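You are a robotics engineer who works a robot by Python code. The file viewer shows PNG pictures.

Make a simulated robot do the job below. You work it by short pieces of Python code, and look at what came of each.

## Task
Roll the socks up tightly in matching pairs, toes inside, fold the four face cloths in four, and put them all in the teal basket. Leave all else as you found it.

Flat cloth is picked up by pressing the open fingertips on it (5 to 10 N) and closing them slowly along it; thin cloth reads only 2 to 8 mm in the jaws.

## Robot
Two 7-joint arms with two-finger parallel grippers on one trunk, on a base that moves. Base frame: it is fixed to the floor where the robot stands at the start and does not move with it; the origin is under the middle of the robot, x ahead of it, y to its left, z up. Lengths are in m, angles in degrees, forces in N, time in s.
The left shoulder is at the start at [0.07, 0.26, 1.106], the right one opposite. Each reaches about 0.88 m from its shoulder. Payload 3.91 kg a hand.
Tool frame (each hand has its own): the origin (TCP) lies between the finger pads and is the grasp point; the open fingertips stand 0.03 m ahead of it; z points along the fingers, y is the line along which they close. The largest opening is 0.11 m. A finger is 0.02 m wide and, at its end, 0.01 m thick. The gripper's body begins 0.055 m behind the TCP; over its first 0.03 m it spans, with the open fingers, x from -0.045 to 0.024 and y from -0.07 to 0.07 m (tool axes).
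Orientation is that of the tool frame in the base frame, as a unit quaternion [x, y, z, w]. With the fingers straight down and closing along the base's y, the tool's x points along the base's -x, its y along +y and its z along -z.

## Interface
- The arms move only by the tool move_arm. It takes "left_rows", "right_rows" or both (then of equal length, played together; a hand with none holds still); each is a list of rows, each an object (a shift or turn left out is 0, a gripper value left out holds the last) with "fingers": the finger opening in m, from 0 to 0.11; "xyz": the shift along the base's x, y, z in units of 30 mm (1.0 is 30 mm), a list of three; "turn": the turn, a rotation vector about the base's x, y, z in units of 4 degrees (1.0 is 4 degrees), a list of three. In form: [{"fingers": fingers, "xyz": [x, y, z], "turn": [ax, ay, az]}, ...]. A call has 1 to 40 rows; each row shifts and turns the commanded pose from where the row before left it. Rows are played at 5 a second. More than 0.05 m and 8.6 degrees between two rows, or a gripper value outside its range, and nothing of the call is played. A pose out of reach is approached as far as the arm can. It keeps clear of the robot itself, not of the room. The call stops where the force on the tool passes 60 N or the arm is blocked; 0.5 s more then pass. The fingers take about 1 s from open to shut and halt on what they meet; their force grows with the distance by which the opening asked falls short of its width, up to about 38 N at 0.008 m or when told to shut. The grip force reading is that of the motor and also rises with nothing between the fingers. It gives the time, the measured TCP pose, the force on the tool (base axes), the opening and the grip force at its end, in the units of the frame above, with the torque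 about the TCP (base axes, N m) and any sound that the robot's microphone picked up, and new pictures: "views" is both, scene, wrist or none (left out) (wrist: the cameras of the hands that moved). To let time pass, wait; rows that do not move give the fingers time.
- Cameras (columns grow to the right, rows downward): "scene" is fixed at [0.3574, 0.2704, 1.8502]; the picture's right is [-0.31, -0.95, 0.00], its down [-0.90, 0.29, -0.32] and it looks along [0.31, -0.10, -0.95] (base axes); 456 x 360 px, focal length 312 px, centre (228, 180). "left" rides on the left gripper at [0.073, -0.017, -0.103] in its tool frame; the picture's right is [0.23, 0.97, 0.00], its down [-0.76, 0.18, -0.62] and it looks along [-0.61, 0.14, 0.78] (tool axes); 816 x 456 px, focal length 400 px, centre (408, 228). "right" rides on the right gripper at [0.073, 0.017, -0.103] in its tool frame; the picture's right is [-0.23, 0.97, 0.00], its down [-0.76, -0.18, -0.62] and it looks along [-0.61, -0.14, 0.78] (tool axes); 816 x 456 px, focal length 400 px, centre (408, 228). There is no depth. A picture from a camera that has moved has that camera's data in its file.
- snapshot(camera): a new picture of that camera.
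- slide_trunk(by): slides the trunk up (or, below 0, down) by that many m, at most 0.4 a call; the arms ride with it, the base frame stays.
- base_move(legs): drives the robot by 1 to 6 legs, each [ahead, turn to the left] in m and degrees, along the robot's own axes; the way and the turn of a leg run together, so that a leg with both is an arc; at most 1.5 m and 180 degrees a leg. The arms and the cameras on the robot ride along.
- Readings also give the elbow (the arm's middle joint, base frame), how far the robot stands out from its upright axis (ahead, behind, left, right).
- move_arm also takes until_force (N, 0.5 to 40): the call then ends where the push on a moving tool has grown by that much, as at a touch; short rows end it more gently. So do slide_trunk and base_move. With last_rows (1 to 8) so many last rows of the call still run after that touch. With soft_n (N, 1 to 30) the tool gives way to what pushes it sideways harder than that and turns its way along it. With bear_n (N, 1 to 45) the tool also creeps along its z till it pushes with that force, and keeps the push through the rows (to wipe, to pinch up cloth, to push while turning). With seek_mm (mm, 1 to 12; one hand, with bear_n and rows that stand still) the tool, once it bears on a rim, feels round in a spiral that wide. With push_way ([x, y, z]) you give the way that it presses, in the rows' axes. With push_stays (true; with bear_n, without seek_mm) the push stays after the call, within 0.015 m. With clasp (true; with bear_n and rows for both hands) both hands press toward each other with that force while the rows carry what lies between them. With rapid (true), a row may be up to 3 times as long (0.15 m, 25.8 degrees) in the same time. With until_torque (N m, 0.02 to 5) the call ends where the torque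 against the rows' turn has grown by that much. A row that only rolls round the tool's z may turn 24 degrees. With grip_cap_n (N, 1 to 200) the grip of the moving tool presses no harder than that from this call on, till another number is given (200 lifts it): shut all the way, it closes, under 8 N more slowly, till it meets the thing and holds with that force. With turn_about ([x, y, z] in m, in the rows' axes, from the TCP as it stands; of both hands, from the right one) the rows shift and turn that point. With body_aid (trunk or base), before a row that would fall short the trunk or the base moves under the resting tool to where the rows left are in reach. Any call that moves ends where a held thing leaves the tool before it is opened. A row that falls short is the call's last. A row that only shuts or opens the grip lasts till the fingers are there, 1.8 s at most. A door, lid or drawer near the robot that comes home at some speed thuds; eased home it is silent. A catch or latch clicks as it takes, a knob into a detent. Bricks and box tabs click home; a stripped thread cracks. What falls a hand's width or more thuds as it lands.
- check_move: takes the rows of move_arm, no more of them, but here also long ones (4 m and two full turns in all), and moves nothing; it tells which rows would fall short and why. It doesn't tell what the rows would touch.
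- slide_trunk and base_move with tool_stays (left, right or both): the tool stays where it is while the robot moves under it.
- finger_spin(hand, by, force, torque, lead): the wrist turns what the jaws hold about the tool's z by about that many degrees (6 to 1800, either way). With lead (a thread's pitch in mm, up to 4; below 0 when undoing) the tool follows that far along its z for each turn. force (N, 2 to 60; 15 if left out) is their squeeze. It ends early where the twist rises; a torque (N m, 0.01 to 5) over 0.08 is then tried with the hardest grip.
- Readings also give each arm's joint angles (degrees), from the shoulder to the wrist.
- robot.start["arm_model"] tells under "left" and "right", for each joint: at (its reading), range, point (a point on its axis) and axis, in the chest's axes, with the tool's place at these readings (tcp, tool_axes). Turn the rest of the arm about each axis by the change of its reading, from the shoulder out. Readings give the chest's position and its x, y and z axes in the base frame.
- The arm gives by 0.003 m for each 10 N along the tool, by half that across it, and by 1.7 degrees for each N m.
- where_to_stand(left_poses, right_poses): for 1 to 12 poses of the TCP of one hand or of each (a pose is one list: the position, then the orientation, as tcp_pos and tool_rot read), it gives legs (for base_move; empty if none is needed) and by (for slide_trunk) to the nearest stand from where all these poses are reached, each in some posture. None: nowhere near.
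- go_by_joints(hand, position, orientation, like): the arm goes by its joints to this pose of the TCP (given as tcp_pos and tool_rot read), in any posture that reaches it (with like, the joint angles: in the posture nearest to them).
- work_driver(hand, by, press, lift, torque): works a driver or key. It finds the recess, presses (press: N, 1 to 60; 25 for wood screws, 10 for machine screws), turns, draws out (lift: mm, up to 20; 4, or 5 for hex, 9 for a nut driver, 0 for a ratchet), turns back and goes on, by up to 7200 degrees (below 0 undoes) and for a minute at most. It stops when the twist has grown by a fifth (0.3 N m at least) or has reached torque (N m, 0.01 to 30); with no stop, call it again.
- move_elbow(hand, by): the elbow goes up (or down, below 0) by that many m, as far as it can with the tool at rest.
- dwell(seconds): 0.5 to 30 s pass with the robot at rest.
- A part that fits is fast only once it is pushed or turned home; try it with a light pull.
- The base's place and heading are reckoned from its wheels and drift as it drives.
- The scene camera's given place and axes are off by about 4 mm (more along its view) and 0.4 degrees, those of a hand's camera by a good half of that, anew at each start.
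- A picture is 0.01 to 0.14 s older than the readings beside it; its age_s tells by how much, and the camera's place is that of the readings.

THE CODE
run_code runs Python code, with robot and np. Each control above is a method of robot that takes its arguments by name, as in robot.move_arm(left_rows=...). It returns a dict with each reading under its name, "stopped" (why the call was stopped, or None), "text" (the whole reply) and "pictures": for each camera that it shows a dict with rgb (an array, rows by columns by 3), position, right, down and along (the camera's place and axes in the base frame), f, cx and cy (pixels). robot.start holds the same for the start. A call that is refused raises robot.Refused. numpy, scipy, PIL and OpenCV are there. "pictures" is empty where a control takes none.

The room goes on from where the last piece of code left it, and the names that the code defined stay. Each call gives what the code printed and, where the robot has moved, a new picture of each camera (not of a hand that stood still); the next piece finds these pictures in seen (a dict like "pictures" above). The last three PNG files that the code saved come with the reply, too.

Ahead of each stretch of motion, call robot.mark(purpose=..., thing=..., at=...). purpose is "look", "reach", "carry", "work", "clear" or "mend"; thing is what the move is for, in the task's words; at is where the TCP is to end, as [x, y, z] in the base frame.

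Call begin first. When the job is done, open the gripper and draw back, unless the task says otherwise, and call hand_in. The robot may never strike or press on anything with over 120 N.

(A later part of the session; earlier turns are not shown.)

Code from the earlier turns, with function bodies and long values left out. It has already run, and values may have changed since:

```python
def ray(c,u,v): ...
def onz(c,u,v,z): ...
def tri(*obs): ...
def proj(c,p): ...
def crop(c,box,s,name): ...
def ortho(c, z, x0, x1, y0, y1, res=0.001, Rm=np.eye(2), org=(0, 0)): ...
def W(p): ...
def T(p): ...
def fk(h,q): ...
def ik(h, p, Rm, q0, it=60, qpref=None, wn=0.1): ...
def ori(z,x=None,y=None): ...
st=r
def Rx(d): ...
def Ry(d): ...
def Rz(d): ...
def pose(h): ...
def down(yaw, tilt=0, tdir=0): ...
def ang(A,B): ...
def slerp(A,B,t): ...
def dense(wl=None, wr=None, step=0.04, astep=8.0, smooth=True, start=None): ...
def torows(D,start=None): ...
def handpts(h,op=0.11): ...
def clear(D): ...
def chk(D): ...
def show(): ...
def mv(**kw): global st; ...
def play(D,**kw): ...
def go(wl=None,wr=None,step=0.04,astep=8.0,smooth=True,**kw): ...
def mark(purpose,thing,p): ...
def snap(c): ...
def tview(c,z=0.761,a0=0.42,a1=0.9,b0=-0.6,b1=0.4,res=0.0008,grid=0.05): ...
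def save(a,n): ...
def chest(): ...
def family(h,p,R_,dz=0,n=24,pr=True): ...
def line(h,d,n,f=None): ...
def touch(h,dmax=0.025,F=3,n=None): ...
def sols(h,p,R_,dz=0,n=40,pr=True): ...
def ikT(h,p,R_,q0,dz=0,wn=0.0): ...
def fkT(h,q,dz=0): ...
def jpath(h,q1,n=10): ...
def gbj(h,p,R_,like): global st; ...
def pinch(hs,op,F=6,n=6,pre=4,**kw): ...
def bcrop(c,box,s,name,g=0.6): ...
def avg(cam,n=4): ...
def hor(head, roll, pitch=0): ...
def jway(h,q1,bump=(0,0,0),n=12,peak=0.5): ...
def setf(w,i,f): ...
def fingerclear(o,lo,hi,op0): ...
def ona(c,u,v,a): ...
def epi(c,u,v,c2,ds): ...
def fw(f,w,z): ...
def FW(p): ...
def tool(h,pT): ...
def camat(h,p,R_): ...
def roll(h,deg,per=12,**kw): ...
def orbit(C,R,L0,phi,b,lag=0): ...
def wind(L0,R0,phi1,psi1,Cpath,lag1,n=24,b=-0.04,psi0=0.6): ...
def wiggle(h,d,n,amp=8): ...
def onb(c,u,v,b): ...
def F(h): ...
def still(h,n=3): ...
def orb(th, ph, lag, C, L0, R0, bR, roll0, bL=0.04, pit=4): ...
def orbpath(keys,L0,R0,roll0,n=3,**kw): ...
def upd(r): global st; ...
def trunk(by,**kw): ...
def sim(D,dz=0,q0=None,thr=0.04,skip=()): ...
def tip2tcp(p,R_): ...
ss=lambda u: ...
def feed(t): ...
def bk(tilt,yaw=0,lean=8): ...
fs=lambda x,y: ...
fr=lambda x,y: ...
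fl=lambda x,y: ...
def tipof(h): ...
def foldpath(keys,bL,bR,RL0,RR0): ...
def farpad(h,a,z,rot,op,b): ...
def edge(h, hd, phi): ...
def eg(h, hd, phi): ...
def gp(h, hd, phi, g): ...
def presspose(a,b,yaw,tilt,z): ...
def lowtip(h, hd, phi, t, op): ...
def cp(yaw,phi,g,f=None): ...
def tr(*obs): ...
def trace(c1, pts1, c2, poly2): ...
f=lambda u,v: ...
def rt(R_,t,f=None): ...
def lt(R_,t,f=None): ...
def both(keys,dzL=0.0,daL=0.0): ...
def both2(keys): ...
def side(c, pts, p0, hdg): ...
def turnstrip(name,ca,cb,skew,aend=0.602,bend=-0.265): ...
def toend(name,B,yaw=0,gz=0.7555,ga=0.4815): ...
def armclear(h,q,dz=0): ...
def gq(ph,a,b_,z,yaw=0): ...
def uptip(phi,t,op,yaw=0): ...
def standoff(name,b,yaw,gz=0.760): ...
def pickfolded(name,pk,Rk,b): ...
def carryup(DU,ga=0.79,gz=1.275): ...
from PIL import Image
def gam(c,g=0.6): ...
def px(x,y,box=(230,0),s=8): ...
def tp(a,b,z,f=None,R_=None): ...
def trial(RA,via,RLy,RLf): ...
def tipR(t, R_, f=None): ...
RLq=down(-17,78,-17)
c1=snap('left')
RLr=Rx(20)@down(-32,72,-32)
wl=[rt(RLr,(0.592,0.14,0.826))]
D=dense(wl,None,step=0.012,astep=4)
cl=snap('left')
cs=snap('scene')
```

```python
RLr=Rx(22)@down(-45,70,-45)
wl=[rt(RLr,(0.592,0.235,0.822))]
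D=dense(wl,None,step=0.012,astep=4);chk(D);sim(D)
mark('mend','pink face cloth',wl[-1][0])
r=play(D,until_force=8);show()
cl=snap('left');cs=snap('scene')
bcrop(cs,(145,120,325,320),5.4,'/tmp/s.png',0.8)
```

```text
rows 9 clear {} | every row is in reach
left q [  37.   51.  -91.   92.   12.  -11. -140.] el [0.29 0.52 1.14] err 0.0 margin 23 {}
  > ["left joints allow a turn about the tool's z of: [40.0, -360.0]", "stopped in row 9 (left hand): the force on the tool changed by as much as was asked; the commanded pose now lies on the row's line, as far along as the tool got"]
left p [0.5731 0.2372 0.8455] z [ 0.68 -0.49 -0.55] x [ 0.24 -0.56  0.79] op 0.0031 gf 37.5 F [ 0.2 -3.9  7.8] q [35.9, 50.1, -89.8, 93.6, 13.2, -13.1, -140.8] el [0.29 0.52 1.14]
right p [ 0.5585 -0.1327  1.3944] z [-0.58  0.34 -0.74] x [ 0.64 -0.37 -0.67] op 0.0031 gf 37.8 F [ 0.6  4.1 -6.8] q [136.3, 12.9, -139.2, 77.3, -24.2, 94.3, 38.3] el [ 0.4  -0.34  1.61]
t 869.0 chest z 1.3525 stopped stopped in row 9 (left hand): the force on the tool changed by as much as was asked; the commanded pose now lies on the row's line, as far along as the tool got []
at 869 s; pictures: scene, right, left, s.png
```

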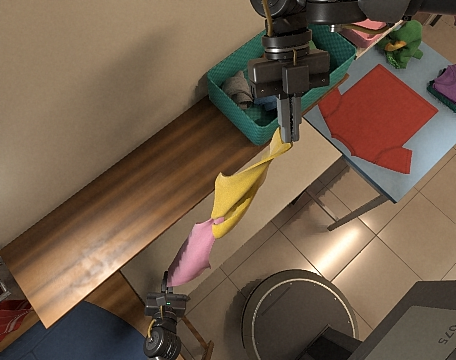

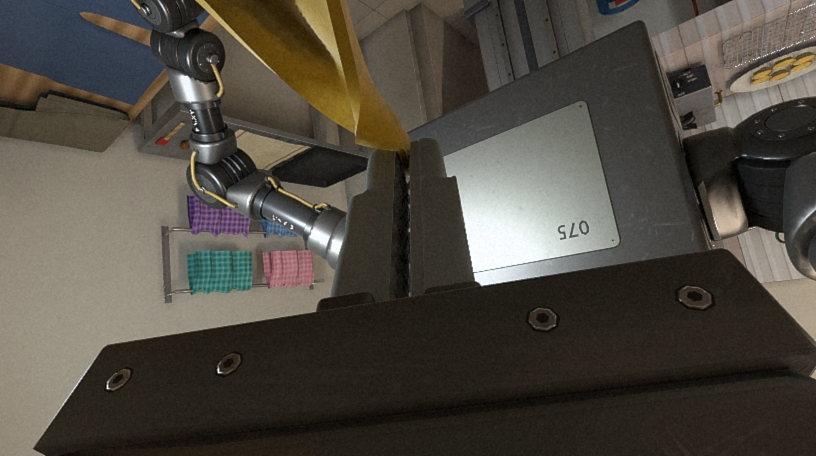

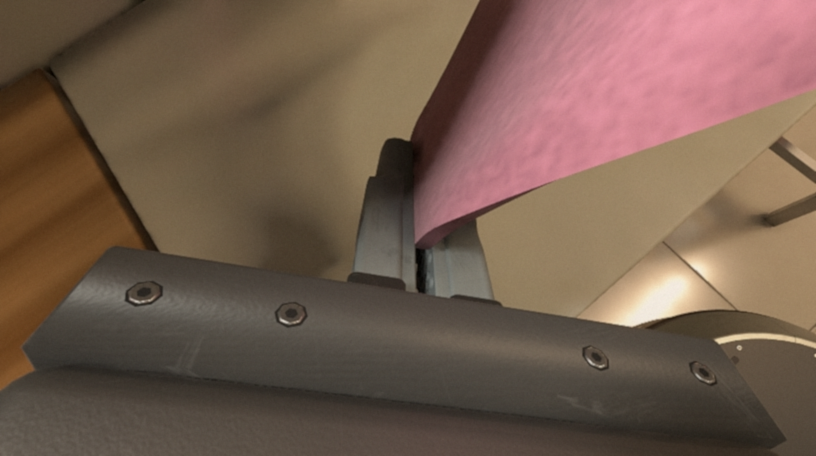

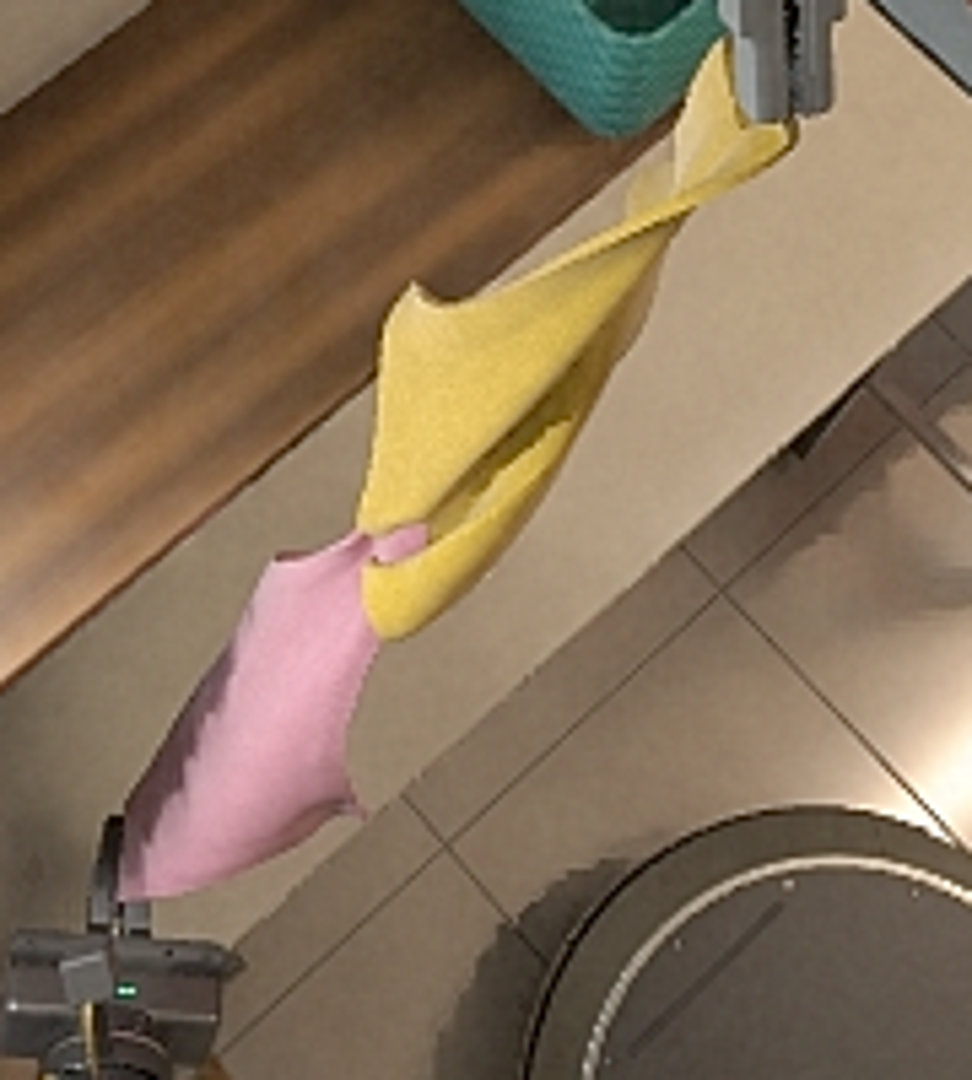

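```python
cs=avg('scene',16)
bcrop(cs,(195,200,240,245),22,'/tmp/s.png',0.8)
print(T(st['right_wrist_force']),T(st['left_wrist_force']))
```

```text
[ 0.5791  4.1079 -6.8   ] [ 0.1702 -3.8873  7.8   ]
at 871 s; pictures: s.png
```

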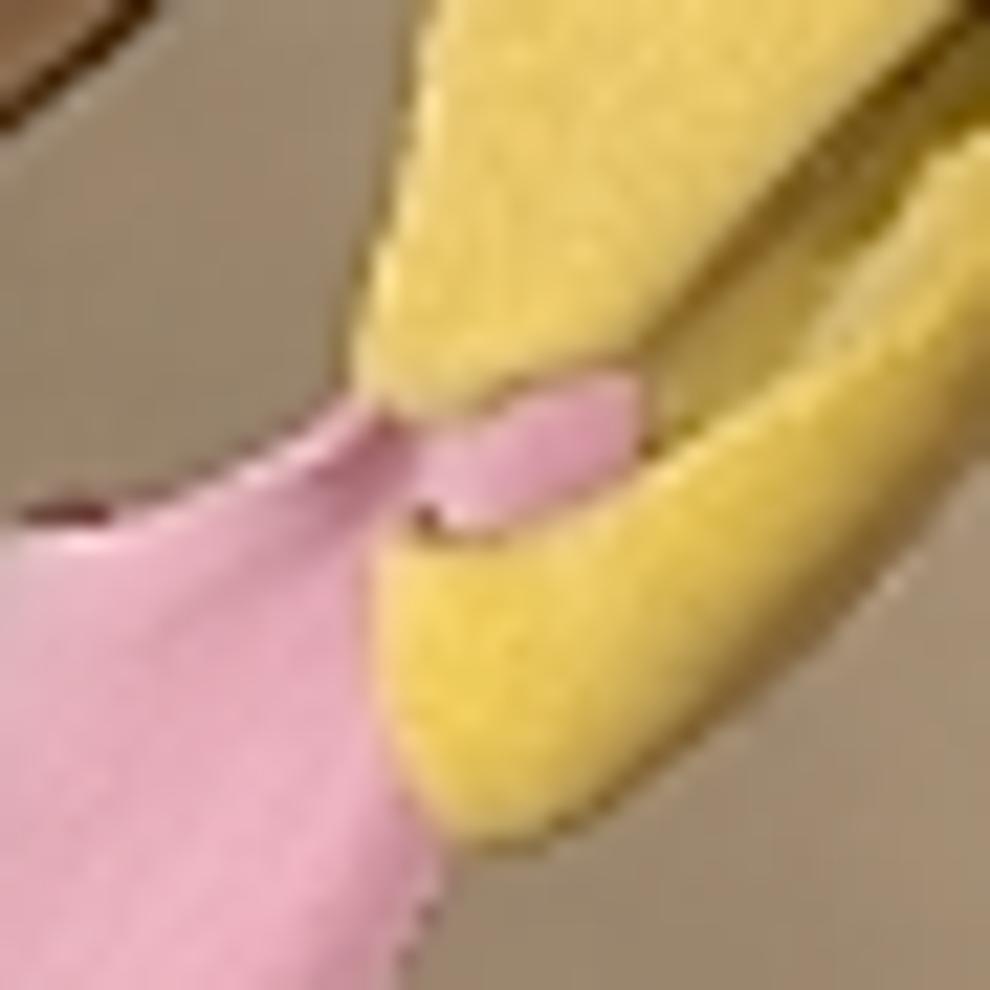

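```python
RLr=Rx(24)@down(-52,70,-52)
wl=[rt(RLr,(0.592,0.31,0.822))]
D=dense(wl,None,step=0.01,astep=4);chk(D);sim(D)
mark('mend','pink face cloth',wl[-1][0])
r=play(D,until_force=9);show()
cs=avg('scene',4)
bcrop(cs,(135,120,325,330),5,'/tmp/s.png',0.8)
```

```text
rows 9 clear {} | every row is in reach
left q [  41.   57.  -92.   86.    4.    4. -139.] el [0.28 0.55 1.18] err 0.0 margin 32 {}
  > ["left joints allow a turn about the tool's z of: [40.0, -360.0]", "stopped in row 6 (left hand): the force on the tool changed by as much as was asked; the commanded pose now lies on the row's line, as far along as the tool got"]
left p [0.5756 0.277  0.8495] z [ 0.64 -0.52 -0.57] x [ 0.21 -0.59  0.78] op 0.0031 gf 38.0 F [ 0.3 -7.4 10.3] q [38.1, 54.2, -89.9, 91.2, 8.6, -5.0, -139.6] el [0.28 0.54 1.16]
right p [ 0.558  -0.1291  1.3889] z [-0.57  0.35 -0.74] x [ 0.65 -0.37 -0.67] op 0.0034 gf 37.9 F [  0.8   6.9 -10. ] q [135.7, 13.2, -138.2, 78.0, -24.5, 92.8, 38.5] el [ 0.41 -0.34  1.6 ]
t 874.0 chest z 1.3525 stopped stopped in row 6 (left hand): the force on the tool changed by as much as was asked; the commanded pose now lies on the row's line, as far along as the tool got []
at 874 s; pictures: scene, right, left, s.png
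```

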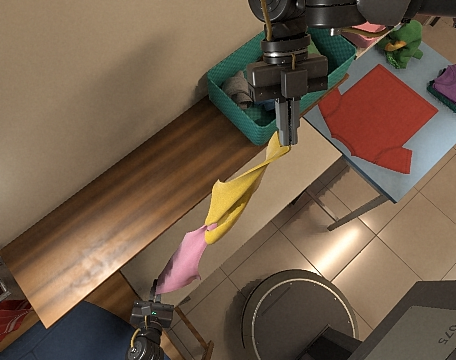

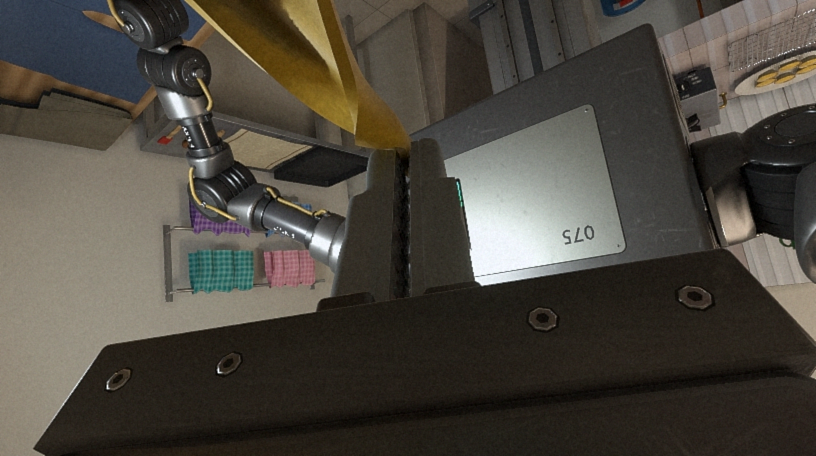

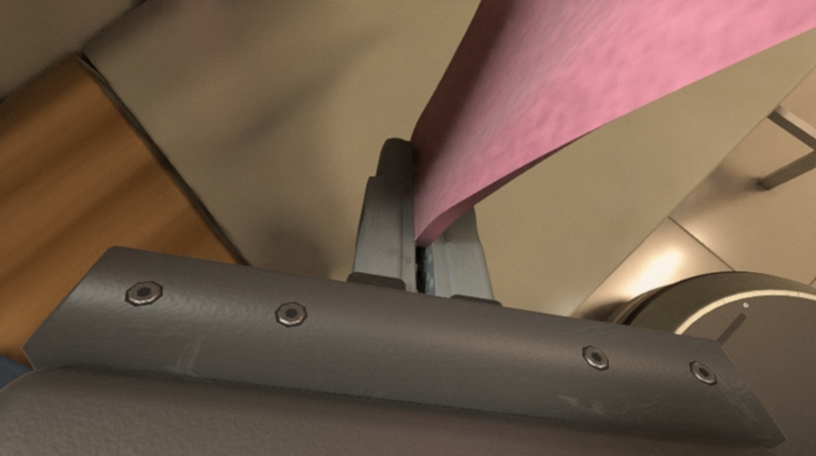

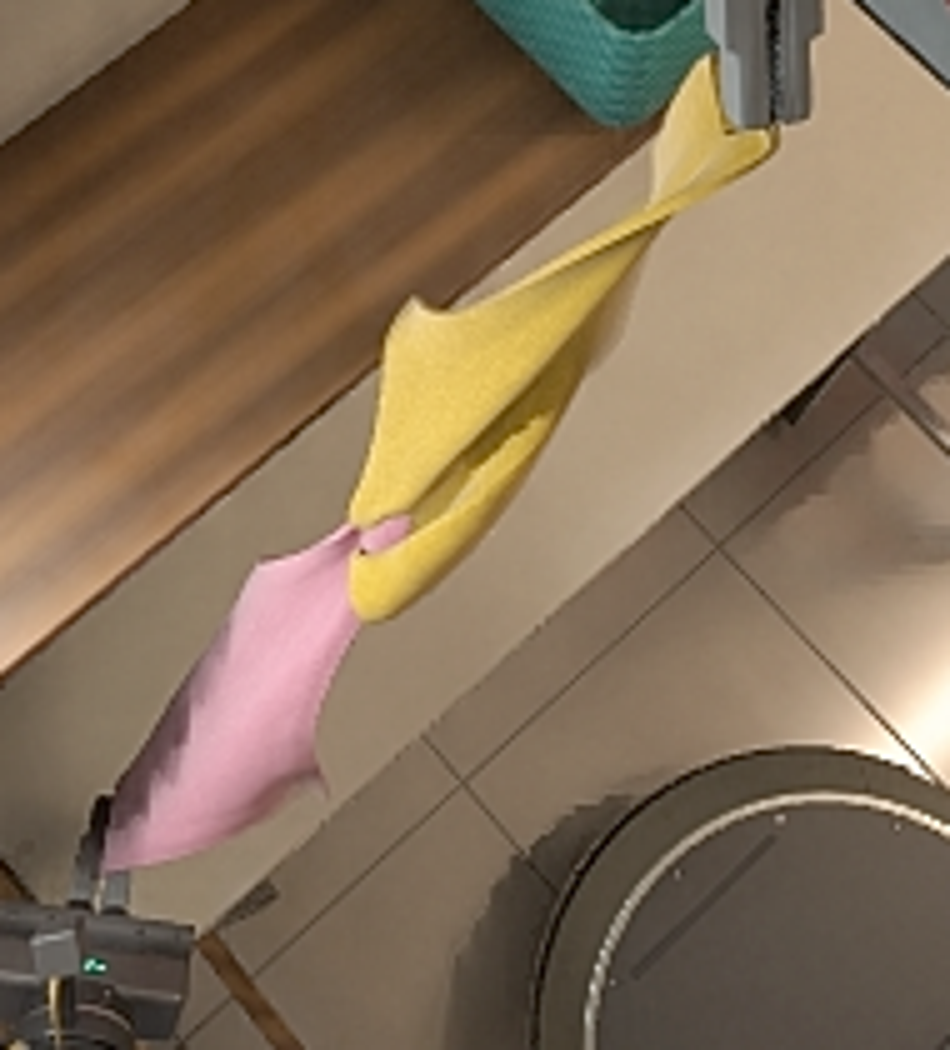

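```python
wl=[rt(RLr,(0.592,0.33,0.82))]
D=dense(wl,None,step=0.008,astep=4);chk(D);sim(D)
mark('mend','pink face cloth',wl[-1][0])
r=play(D,until_force=10);show()
cs=avg('scene',4)
bcrop(cs,(125,120,325,340),4.8,'/tmp/s.png',0.8)
```

```text
rows 9 clear {} | every row is in reach
left q [  40.   58.  -91.   83.    4.    7. -139.] el [0.28 0.55 1.18] err 0.0 margin 33 {}
  > ["left joints allow a turn about the tool's z of: [40.0, -360.0]", "stopped in row 6 (left hand): the force on the tool changed by as much as was asked; the commanded pose now lies on the row's line, as far along as the tool got"]
left p [0.5768 0.3027 0.8519] z [ 0.62 -0.54 -0.58] x [ 0.21 -0.6   0.78] op 0.0031 gf 38.4 F [-0.3 -9.5 12. ] q [39.1, 56.4, -89.8, 89.2, 6.4, -0.1, -139.2] el [0.28 0.55 1.17]
right p [ 0.5566 -0.1246  1.3832] z [-0.57  0.35 -0.74] x [ 0.65 -0.36 -0.67] op 0.0034 gf 37.9 F [  1.    8.7 -11.5] q [135.1, 13.8, -136.9, 79.1, -24.9, 91.1, 38.7] el [ 0.41 -0.34  1.6 ]
t 877.5 chest z 1.3525 stopped stopped in row 6 (left hand): the force on the tool changed by as much as was asked; the commanded pose now lies on the row's line, as far along as the tool got []
at 878 s; pictures: scene, right, left, s.png
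```

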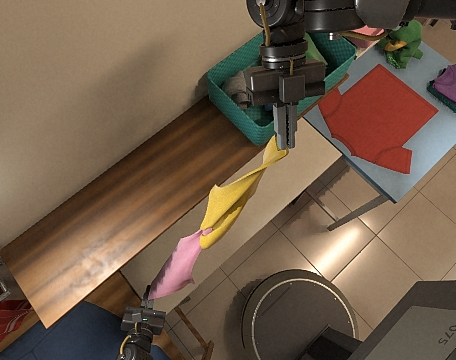

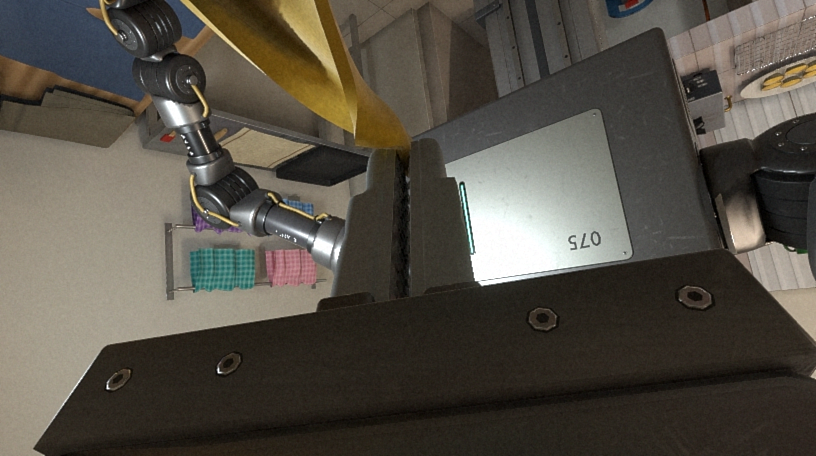

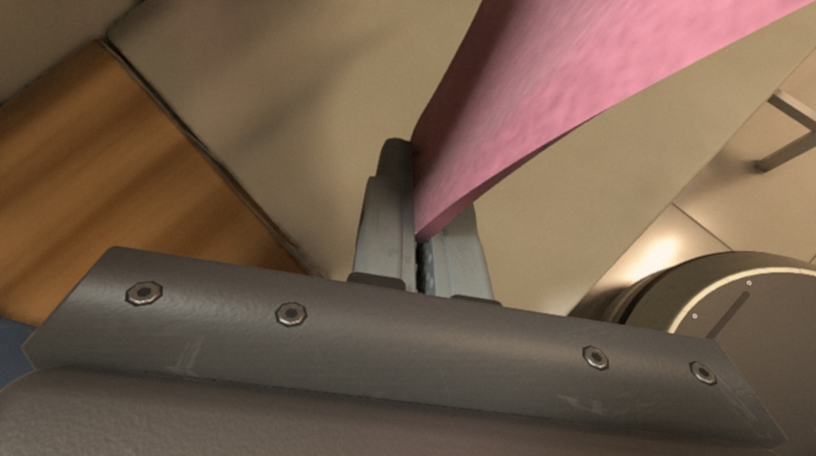

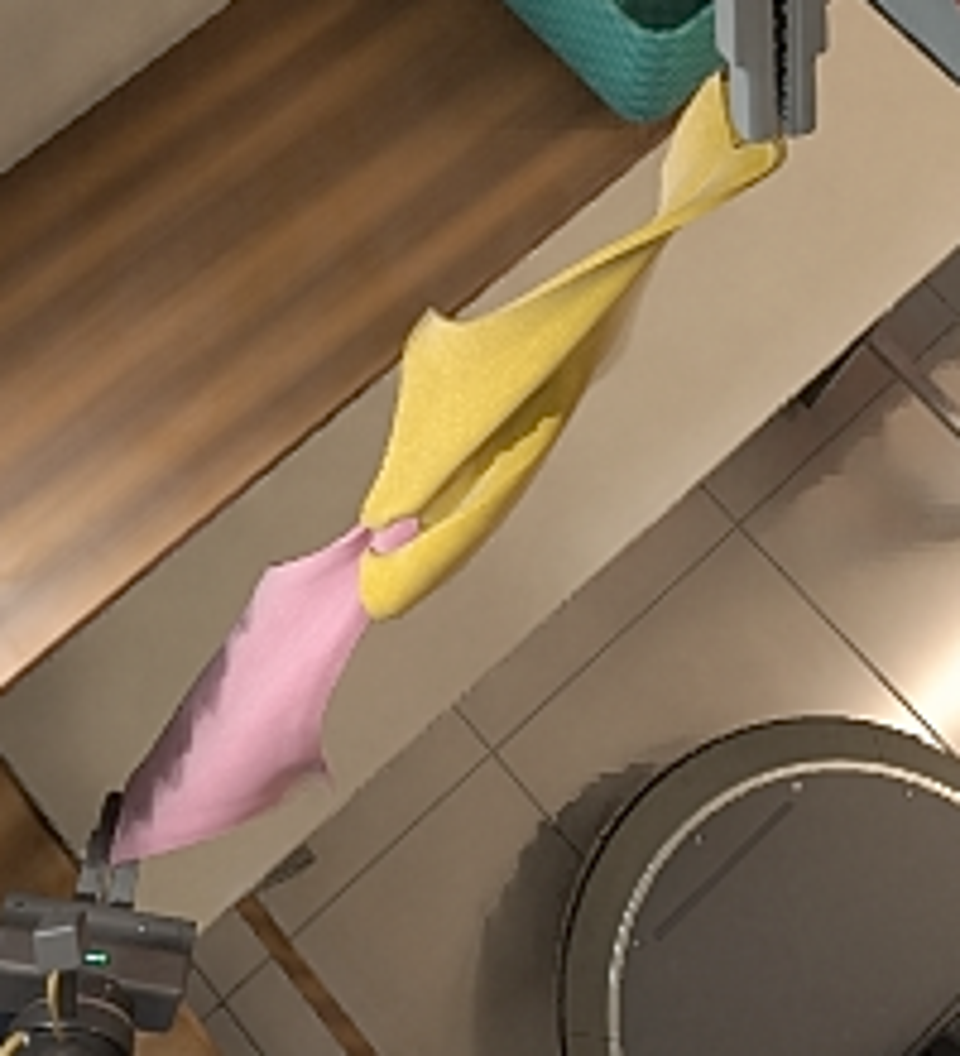

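```python
def Ft():
    return T(st['right_wrist_force']).round(1),round(float(np.linalg.norm(st['right_wrist_force'])),1),st['right_opening'],st['left_opening']
mark('mend','yellow face cloth',pose('right')[0]+[-0.02,-0.03,0.04])
prev=14.5
for k in range(4):
    r=mv(right_rows=line('right',(-0.004,-0.008,0.009),2));f=Ft();print(f,pose('right')[0],r['stopped'])
    if r['stopped'] or f[1]<prev-1.5 or f[1]>27:break
    prev=f[1]
cs=avg('scene',4)
bcrop(cs,(125,100,335,340),4.4,'/tmp/s.png',0.8)
```

```text
> ["right joints allow a turn about the tool's z of: [130.0, -270.0]"]
(array([  1.2,  12.1, -15.3]), 19.6, 0.0034, 0.0031) [ 0.5522 -0.1319  1.3908] None
  > ["right joints allow a turn about the tool's z of: [130.0, -270.0]"]
(array([  1.6,  15.6, -19.2]), 24.8, 0.0034, 0.0031) [ 0.5476 -0.139   1.3985] None
  > ["right joints allow a turn about the tool's z of: [130.0, -270.0]"]
(array([  2.3,  18.9, -23.3]), 30.1, 0.0034, 0.0031) [ 0.5438 -0.1468  1.4065] None
at 881 s; pictures: scene, right, left, s.png
```

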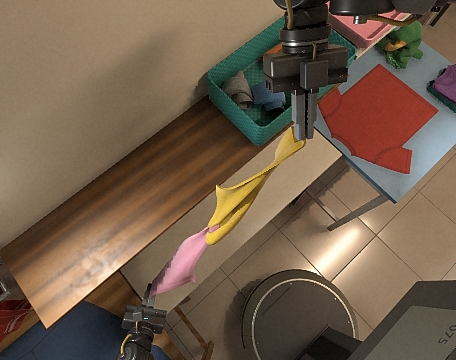

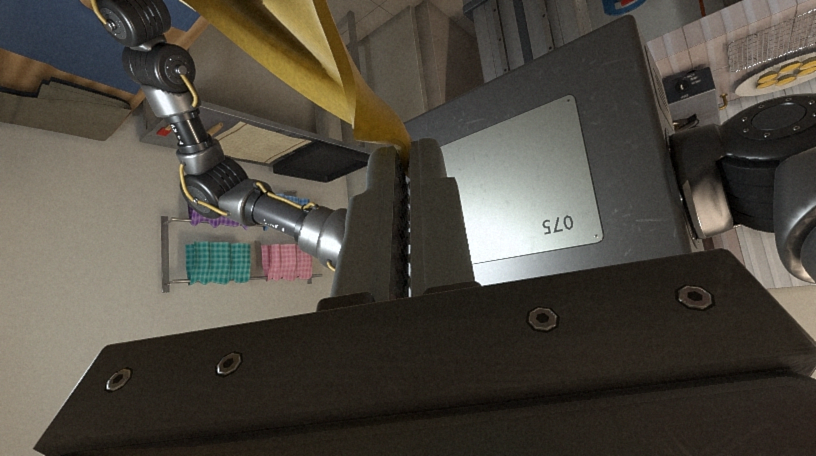

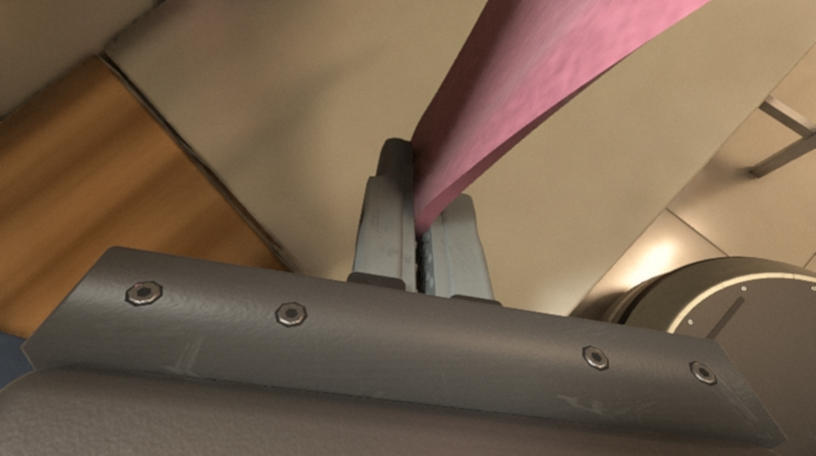

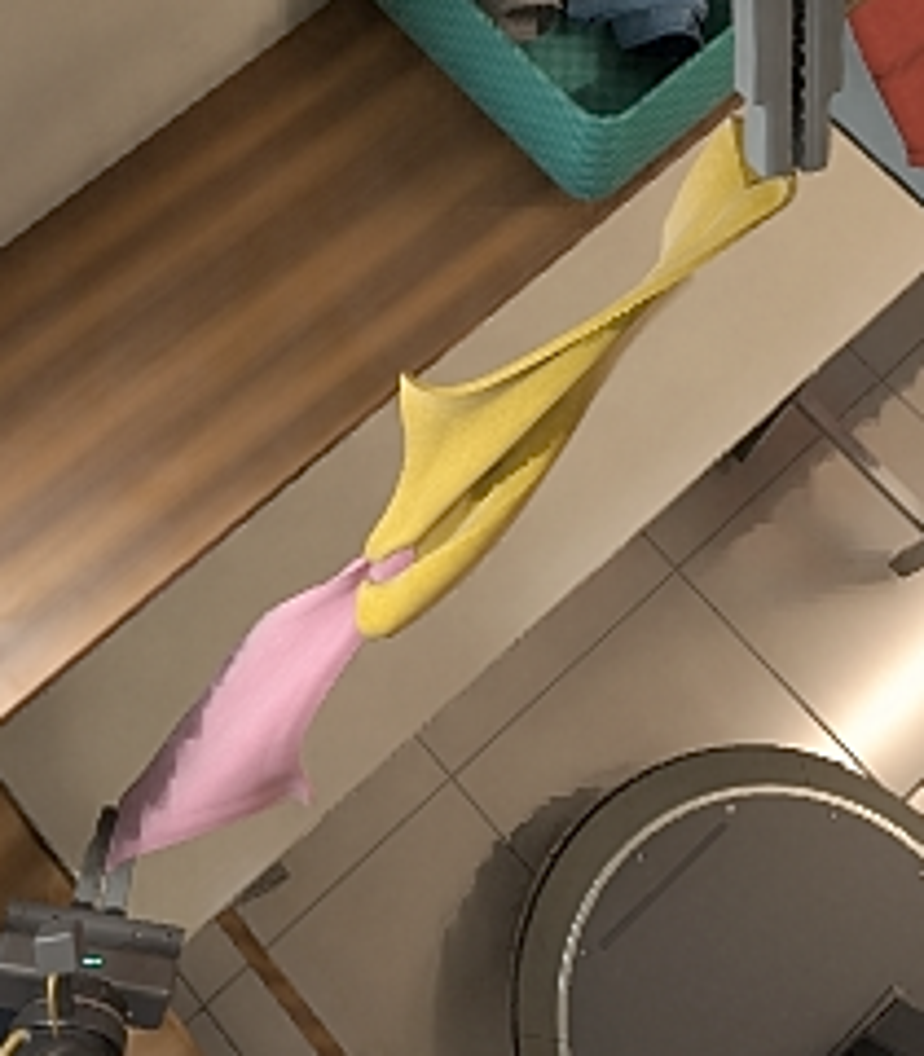

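```python
print(st['right_joint angles'])
prev=30.1
for k in range(5):
    r=mv(right_rows=line('right',(-0.004,-0.007,0.008),2));f=Ft();print(f,pose('right')[0],r['stopped'])
    if r['stopped'] or f[1]<prev+1.0 or f[1]>47:break
    prev=f[1]
cs=avg('scene',4)
bcrop(cs,(125,90,345,340),4.2,'/tmp/s.png',0.8)
```

```text
[138.9, 16.3, -138.4, 81.4, -25.1, 92.9, 38.0]
  > ["right joints allow a turn about the tool's z of: [130.0, -270.0]"]
(array([  3. ,  21.2, -26.3]), 33.9, 0.0034, 0.0031) [ 0.5397 -0.1528  1.4136] None
  > ["right joints allow a turn about the tool's z of: [120.0, -270.0]"]
(array([  3.7,  24.3, -30.4]), 39.1, 0.0034, 0.0031) [ 0.5362 -0.1597  1.4203] None
  > ["right joints allow a turn about the tool's z of: [120.0, -270.0]"]
(array([  4.5,  27.9, -34.2]), 44.4, 0.0037, 0.0031) [ 0.5326 -0.1653  1.4266] None
  > ["right joints allow a turn about the tool's z of: [120.0, -270.0]", 'stopped in row 2 (right hand): the held thing left the tool; the commanded pose is now the measured one']
(array([ 0.2, -0.4,  0.1]), 0.5, 0.0, 0.0031) [ 0.5284 -0.1786  1.4466] stopped in row 2 (right hand): the held thing left the tool; the commanded pose is now the measured one
at 886 s; pictures: scene, right, left, s.png
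```

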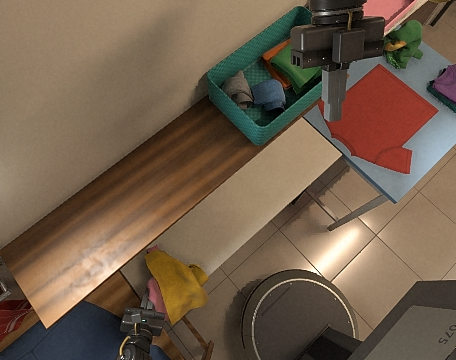

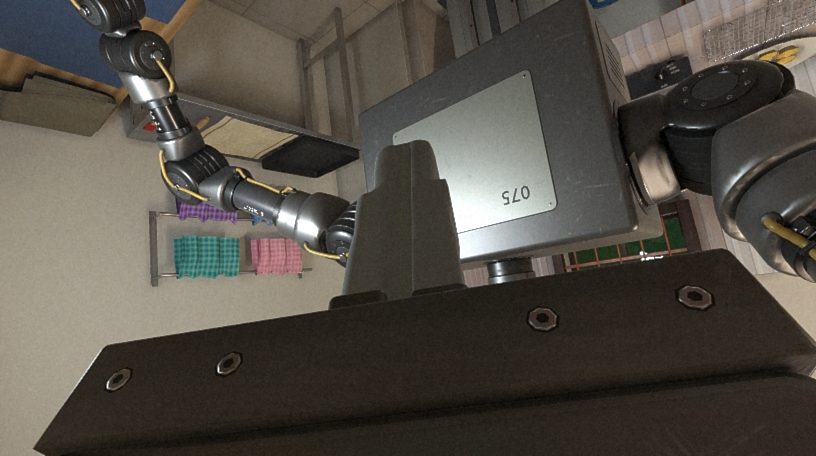

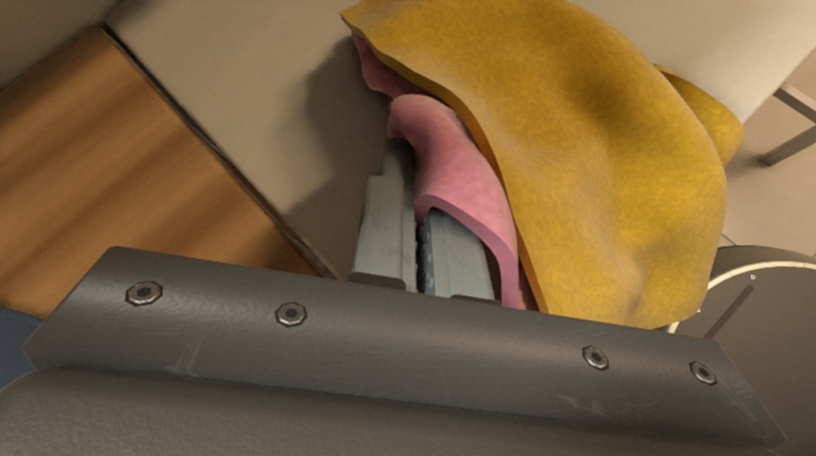

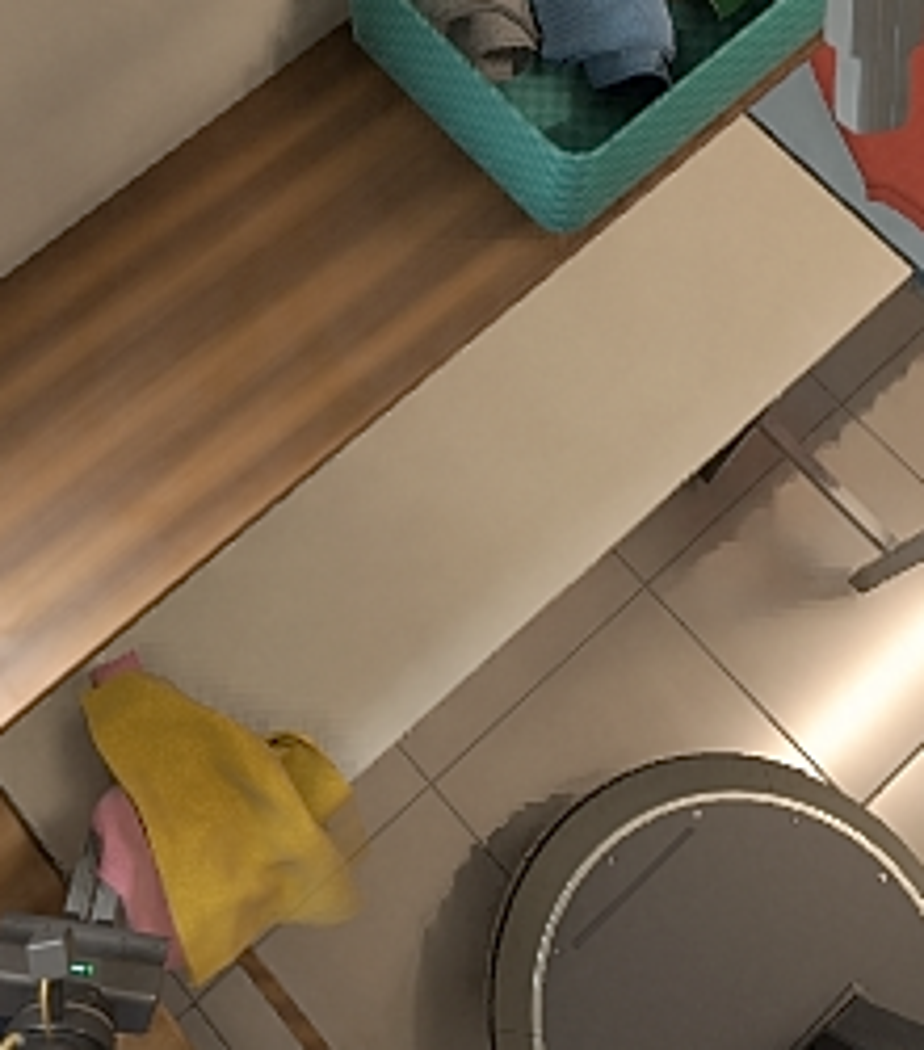

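```python
cs=avg('scene',4);cl=avg('left',2)
bcrop(cs,(115,225,235,345),8,'/tmp/s.png',0.8);bcrop(cl,(300,0,816,340),2,'/tmp/l.png',0.8)
Image.fromarray(tview(gam(cs,0.8),0.78,0.40,0.78,0.0,0.42,0.0005,0.05)).save('/tmp/a.png')
```

```text
at 889 s; pictures: s.png, l.png, a.png
```

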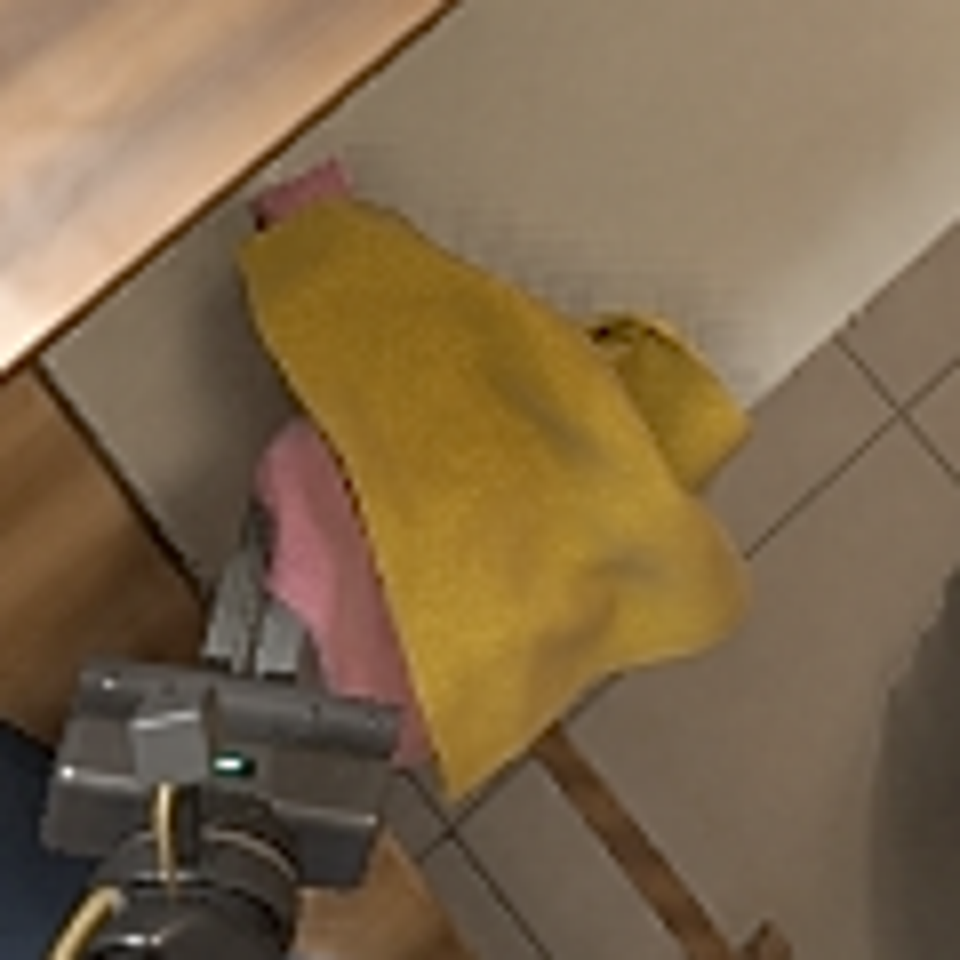

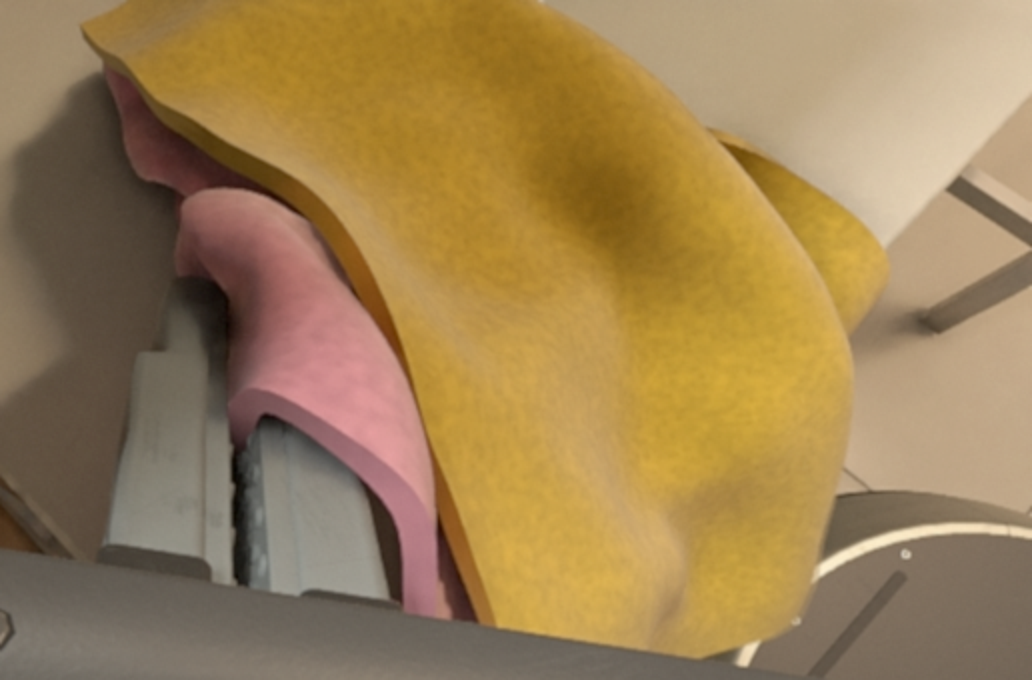

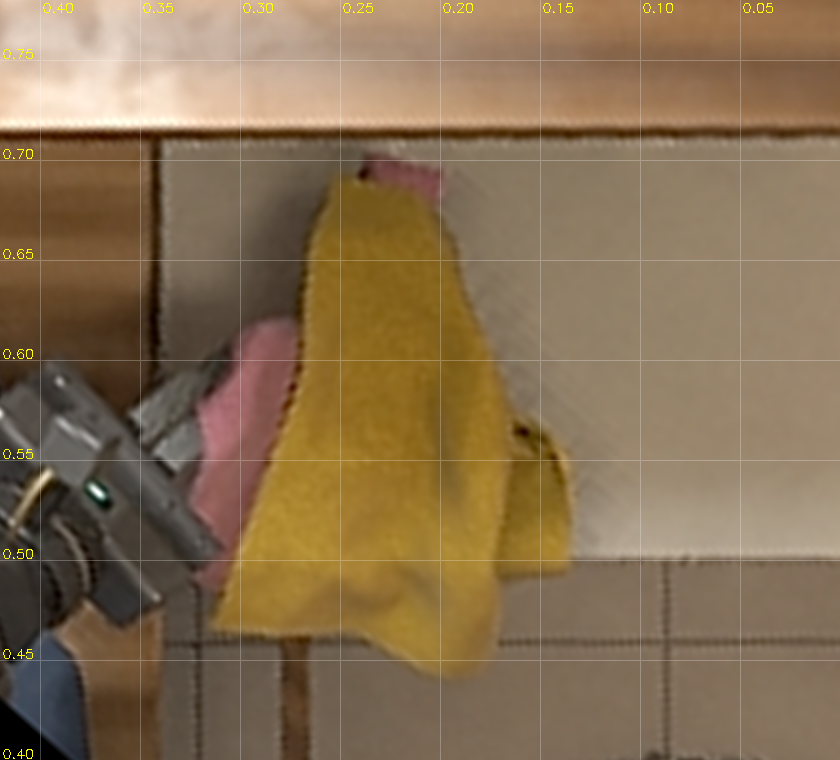

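```python
pl,Rl=pose('left');pr,Rr=pose('right')
RLh=down(-45,40,-45)
wl=[rt(slerp(Rl,RLh,0.4),(0.60,0.24,0.93)),rt(slerp(Rl,RLh,0.9),(0.565,0.17,1.08)),rt(RLh,(0.555,0.08,1.28)),rt(RLh,(0.55,0.03,1.42))]
Rv=eg('right',92,90)
wr=[(pr+[-0.005,-0.01,-0.04],slerp(Rr,Rv,0.2),0.05),((0.52,-0.19,1.31),slerp(Rr,Rv,0.5),0.05),((0.525,-0.16,1.20),slerp(Rr,Rv,0.8),0.05),((0.535,-0.13,1.135),Rv,0.05)]
D=dense(wl,wr,step=0.024,astep=6);chk(D);sim(D)
```

```text
rows 28 clear {('left', 'shelf'): (0.027, 7), ('right', 'bFront'): (0.021, 21), ('right', 'shelf'): (0.023, 27)} | every row is in reach
left q [125.  26. -72. 114. -79.  11. -35.] el [0.41 0.39 1.56] err 0.0 margin 5 {'shelf': (0.027, 7)}
right q [  68.   52. -102.  106.   11.   37.   65.] el [ 0.37 -0.55  1.25] err 0.0 margin 7 {'bFront': (0.021, 21), 'bLeft': (0.038, 25), 'shelf': (0.023, 27)}
at 889 s; pictures: scene
```

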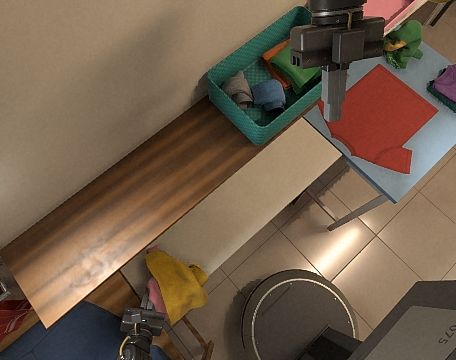

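```python
mark('mend','pink face cloth',wl[-1][0])
play(D);upd(robot.dwell(seconds=1.5));show()
cr=avg('right',2);cs=avg('scene',2)
bcrop(cr,(200,0,650,320),2.4,'/tmp/r.png',0.6);bcrop(cs,(170,150,300,280),7,'/tmp/s.png',0.8)
```

```text
> ["left joints allow a turn about the tool's z of: [140.0, -200.0]", "right joints allow a turn about the tool's z of: [110.0, -250.0]"]
  > ['trunk travel left (down, up): [-0.863, 0.077]']
left p [0.5364 0.0428 1.4435] z [ 0.46 -0.45 -0.77] x [ 0.54 -0.54  0.64] op 0.0031 gf 38.1 F [ 0.2 -0.1  0. ] q [132.2, 27.0, -83.5, 114.4, -68.9, 14.1, -33.5] el [0.39 0.39 1.59]
right p [ 0.5347 -0.1311  1.135 ] z [0.   1.   0.04] x [ 0.    0.04 -1.  ] op 0.0503 gf 0.1 F [ 0.7 -0.5 -1.1] q [67.8, 52.0, -101.9, 106.4, 11.4, 36.5, 64.9] el [ 0.37 -0.55  1.25]
t 897.6 chest z 1.3522 stopped None []
at 898 s; pictures: scene, right, left, r.png, s.png
```

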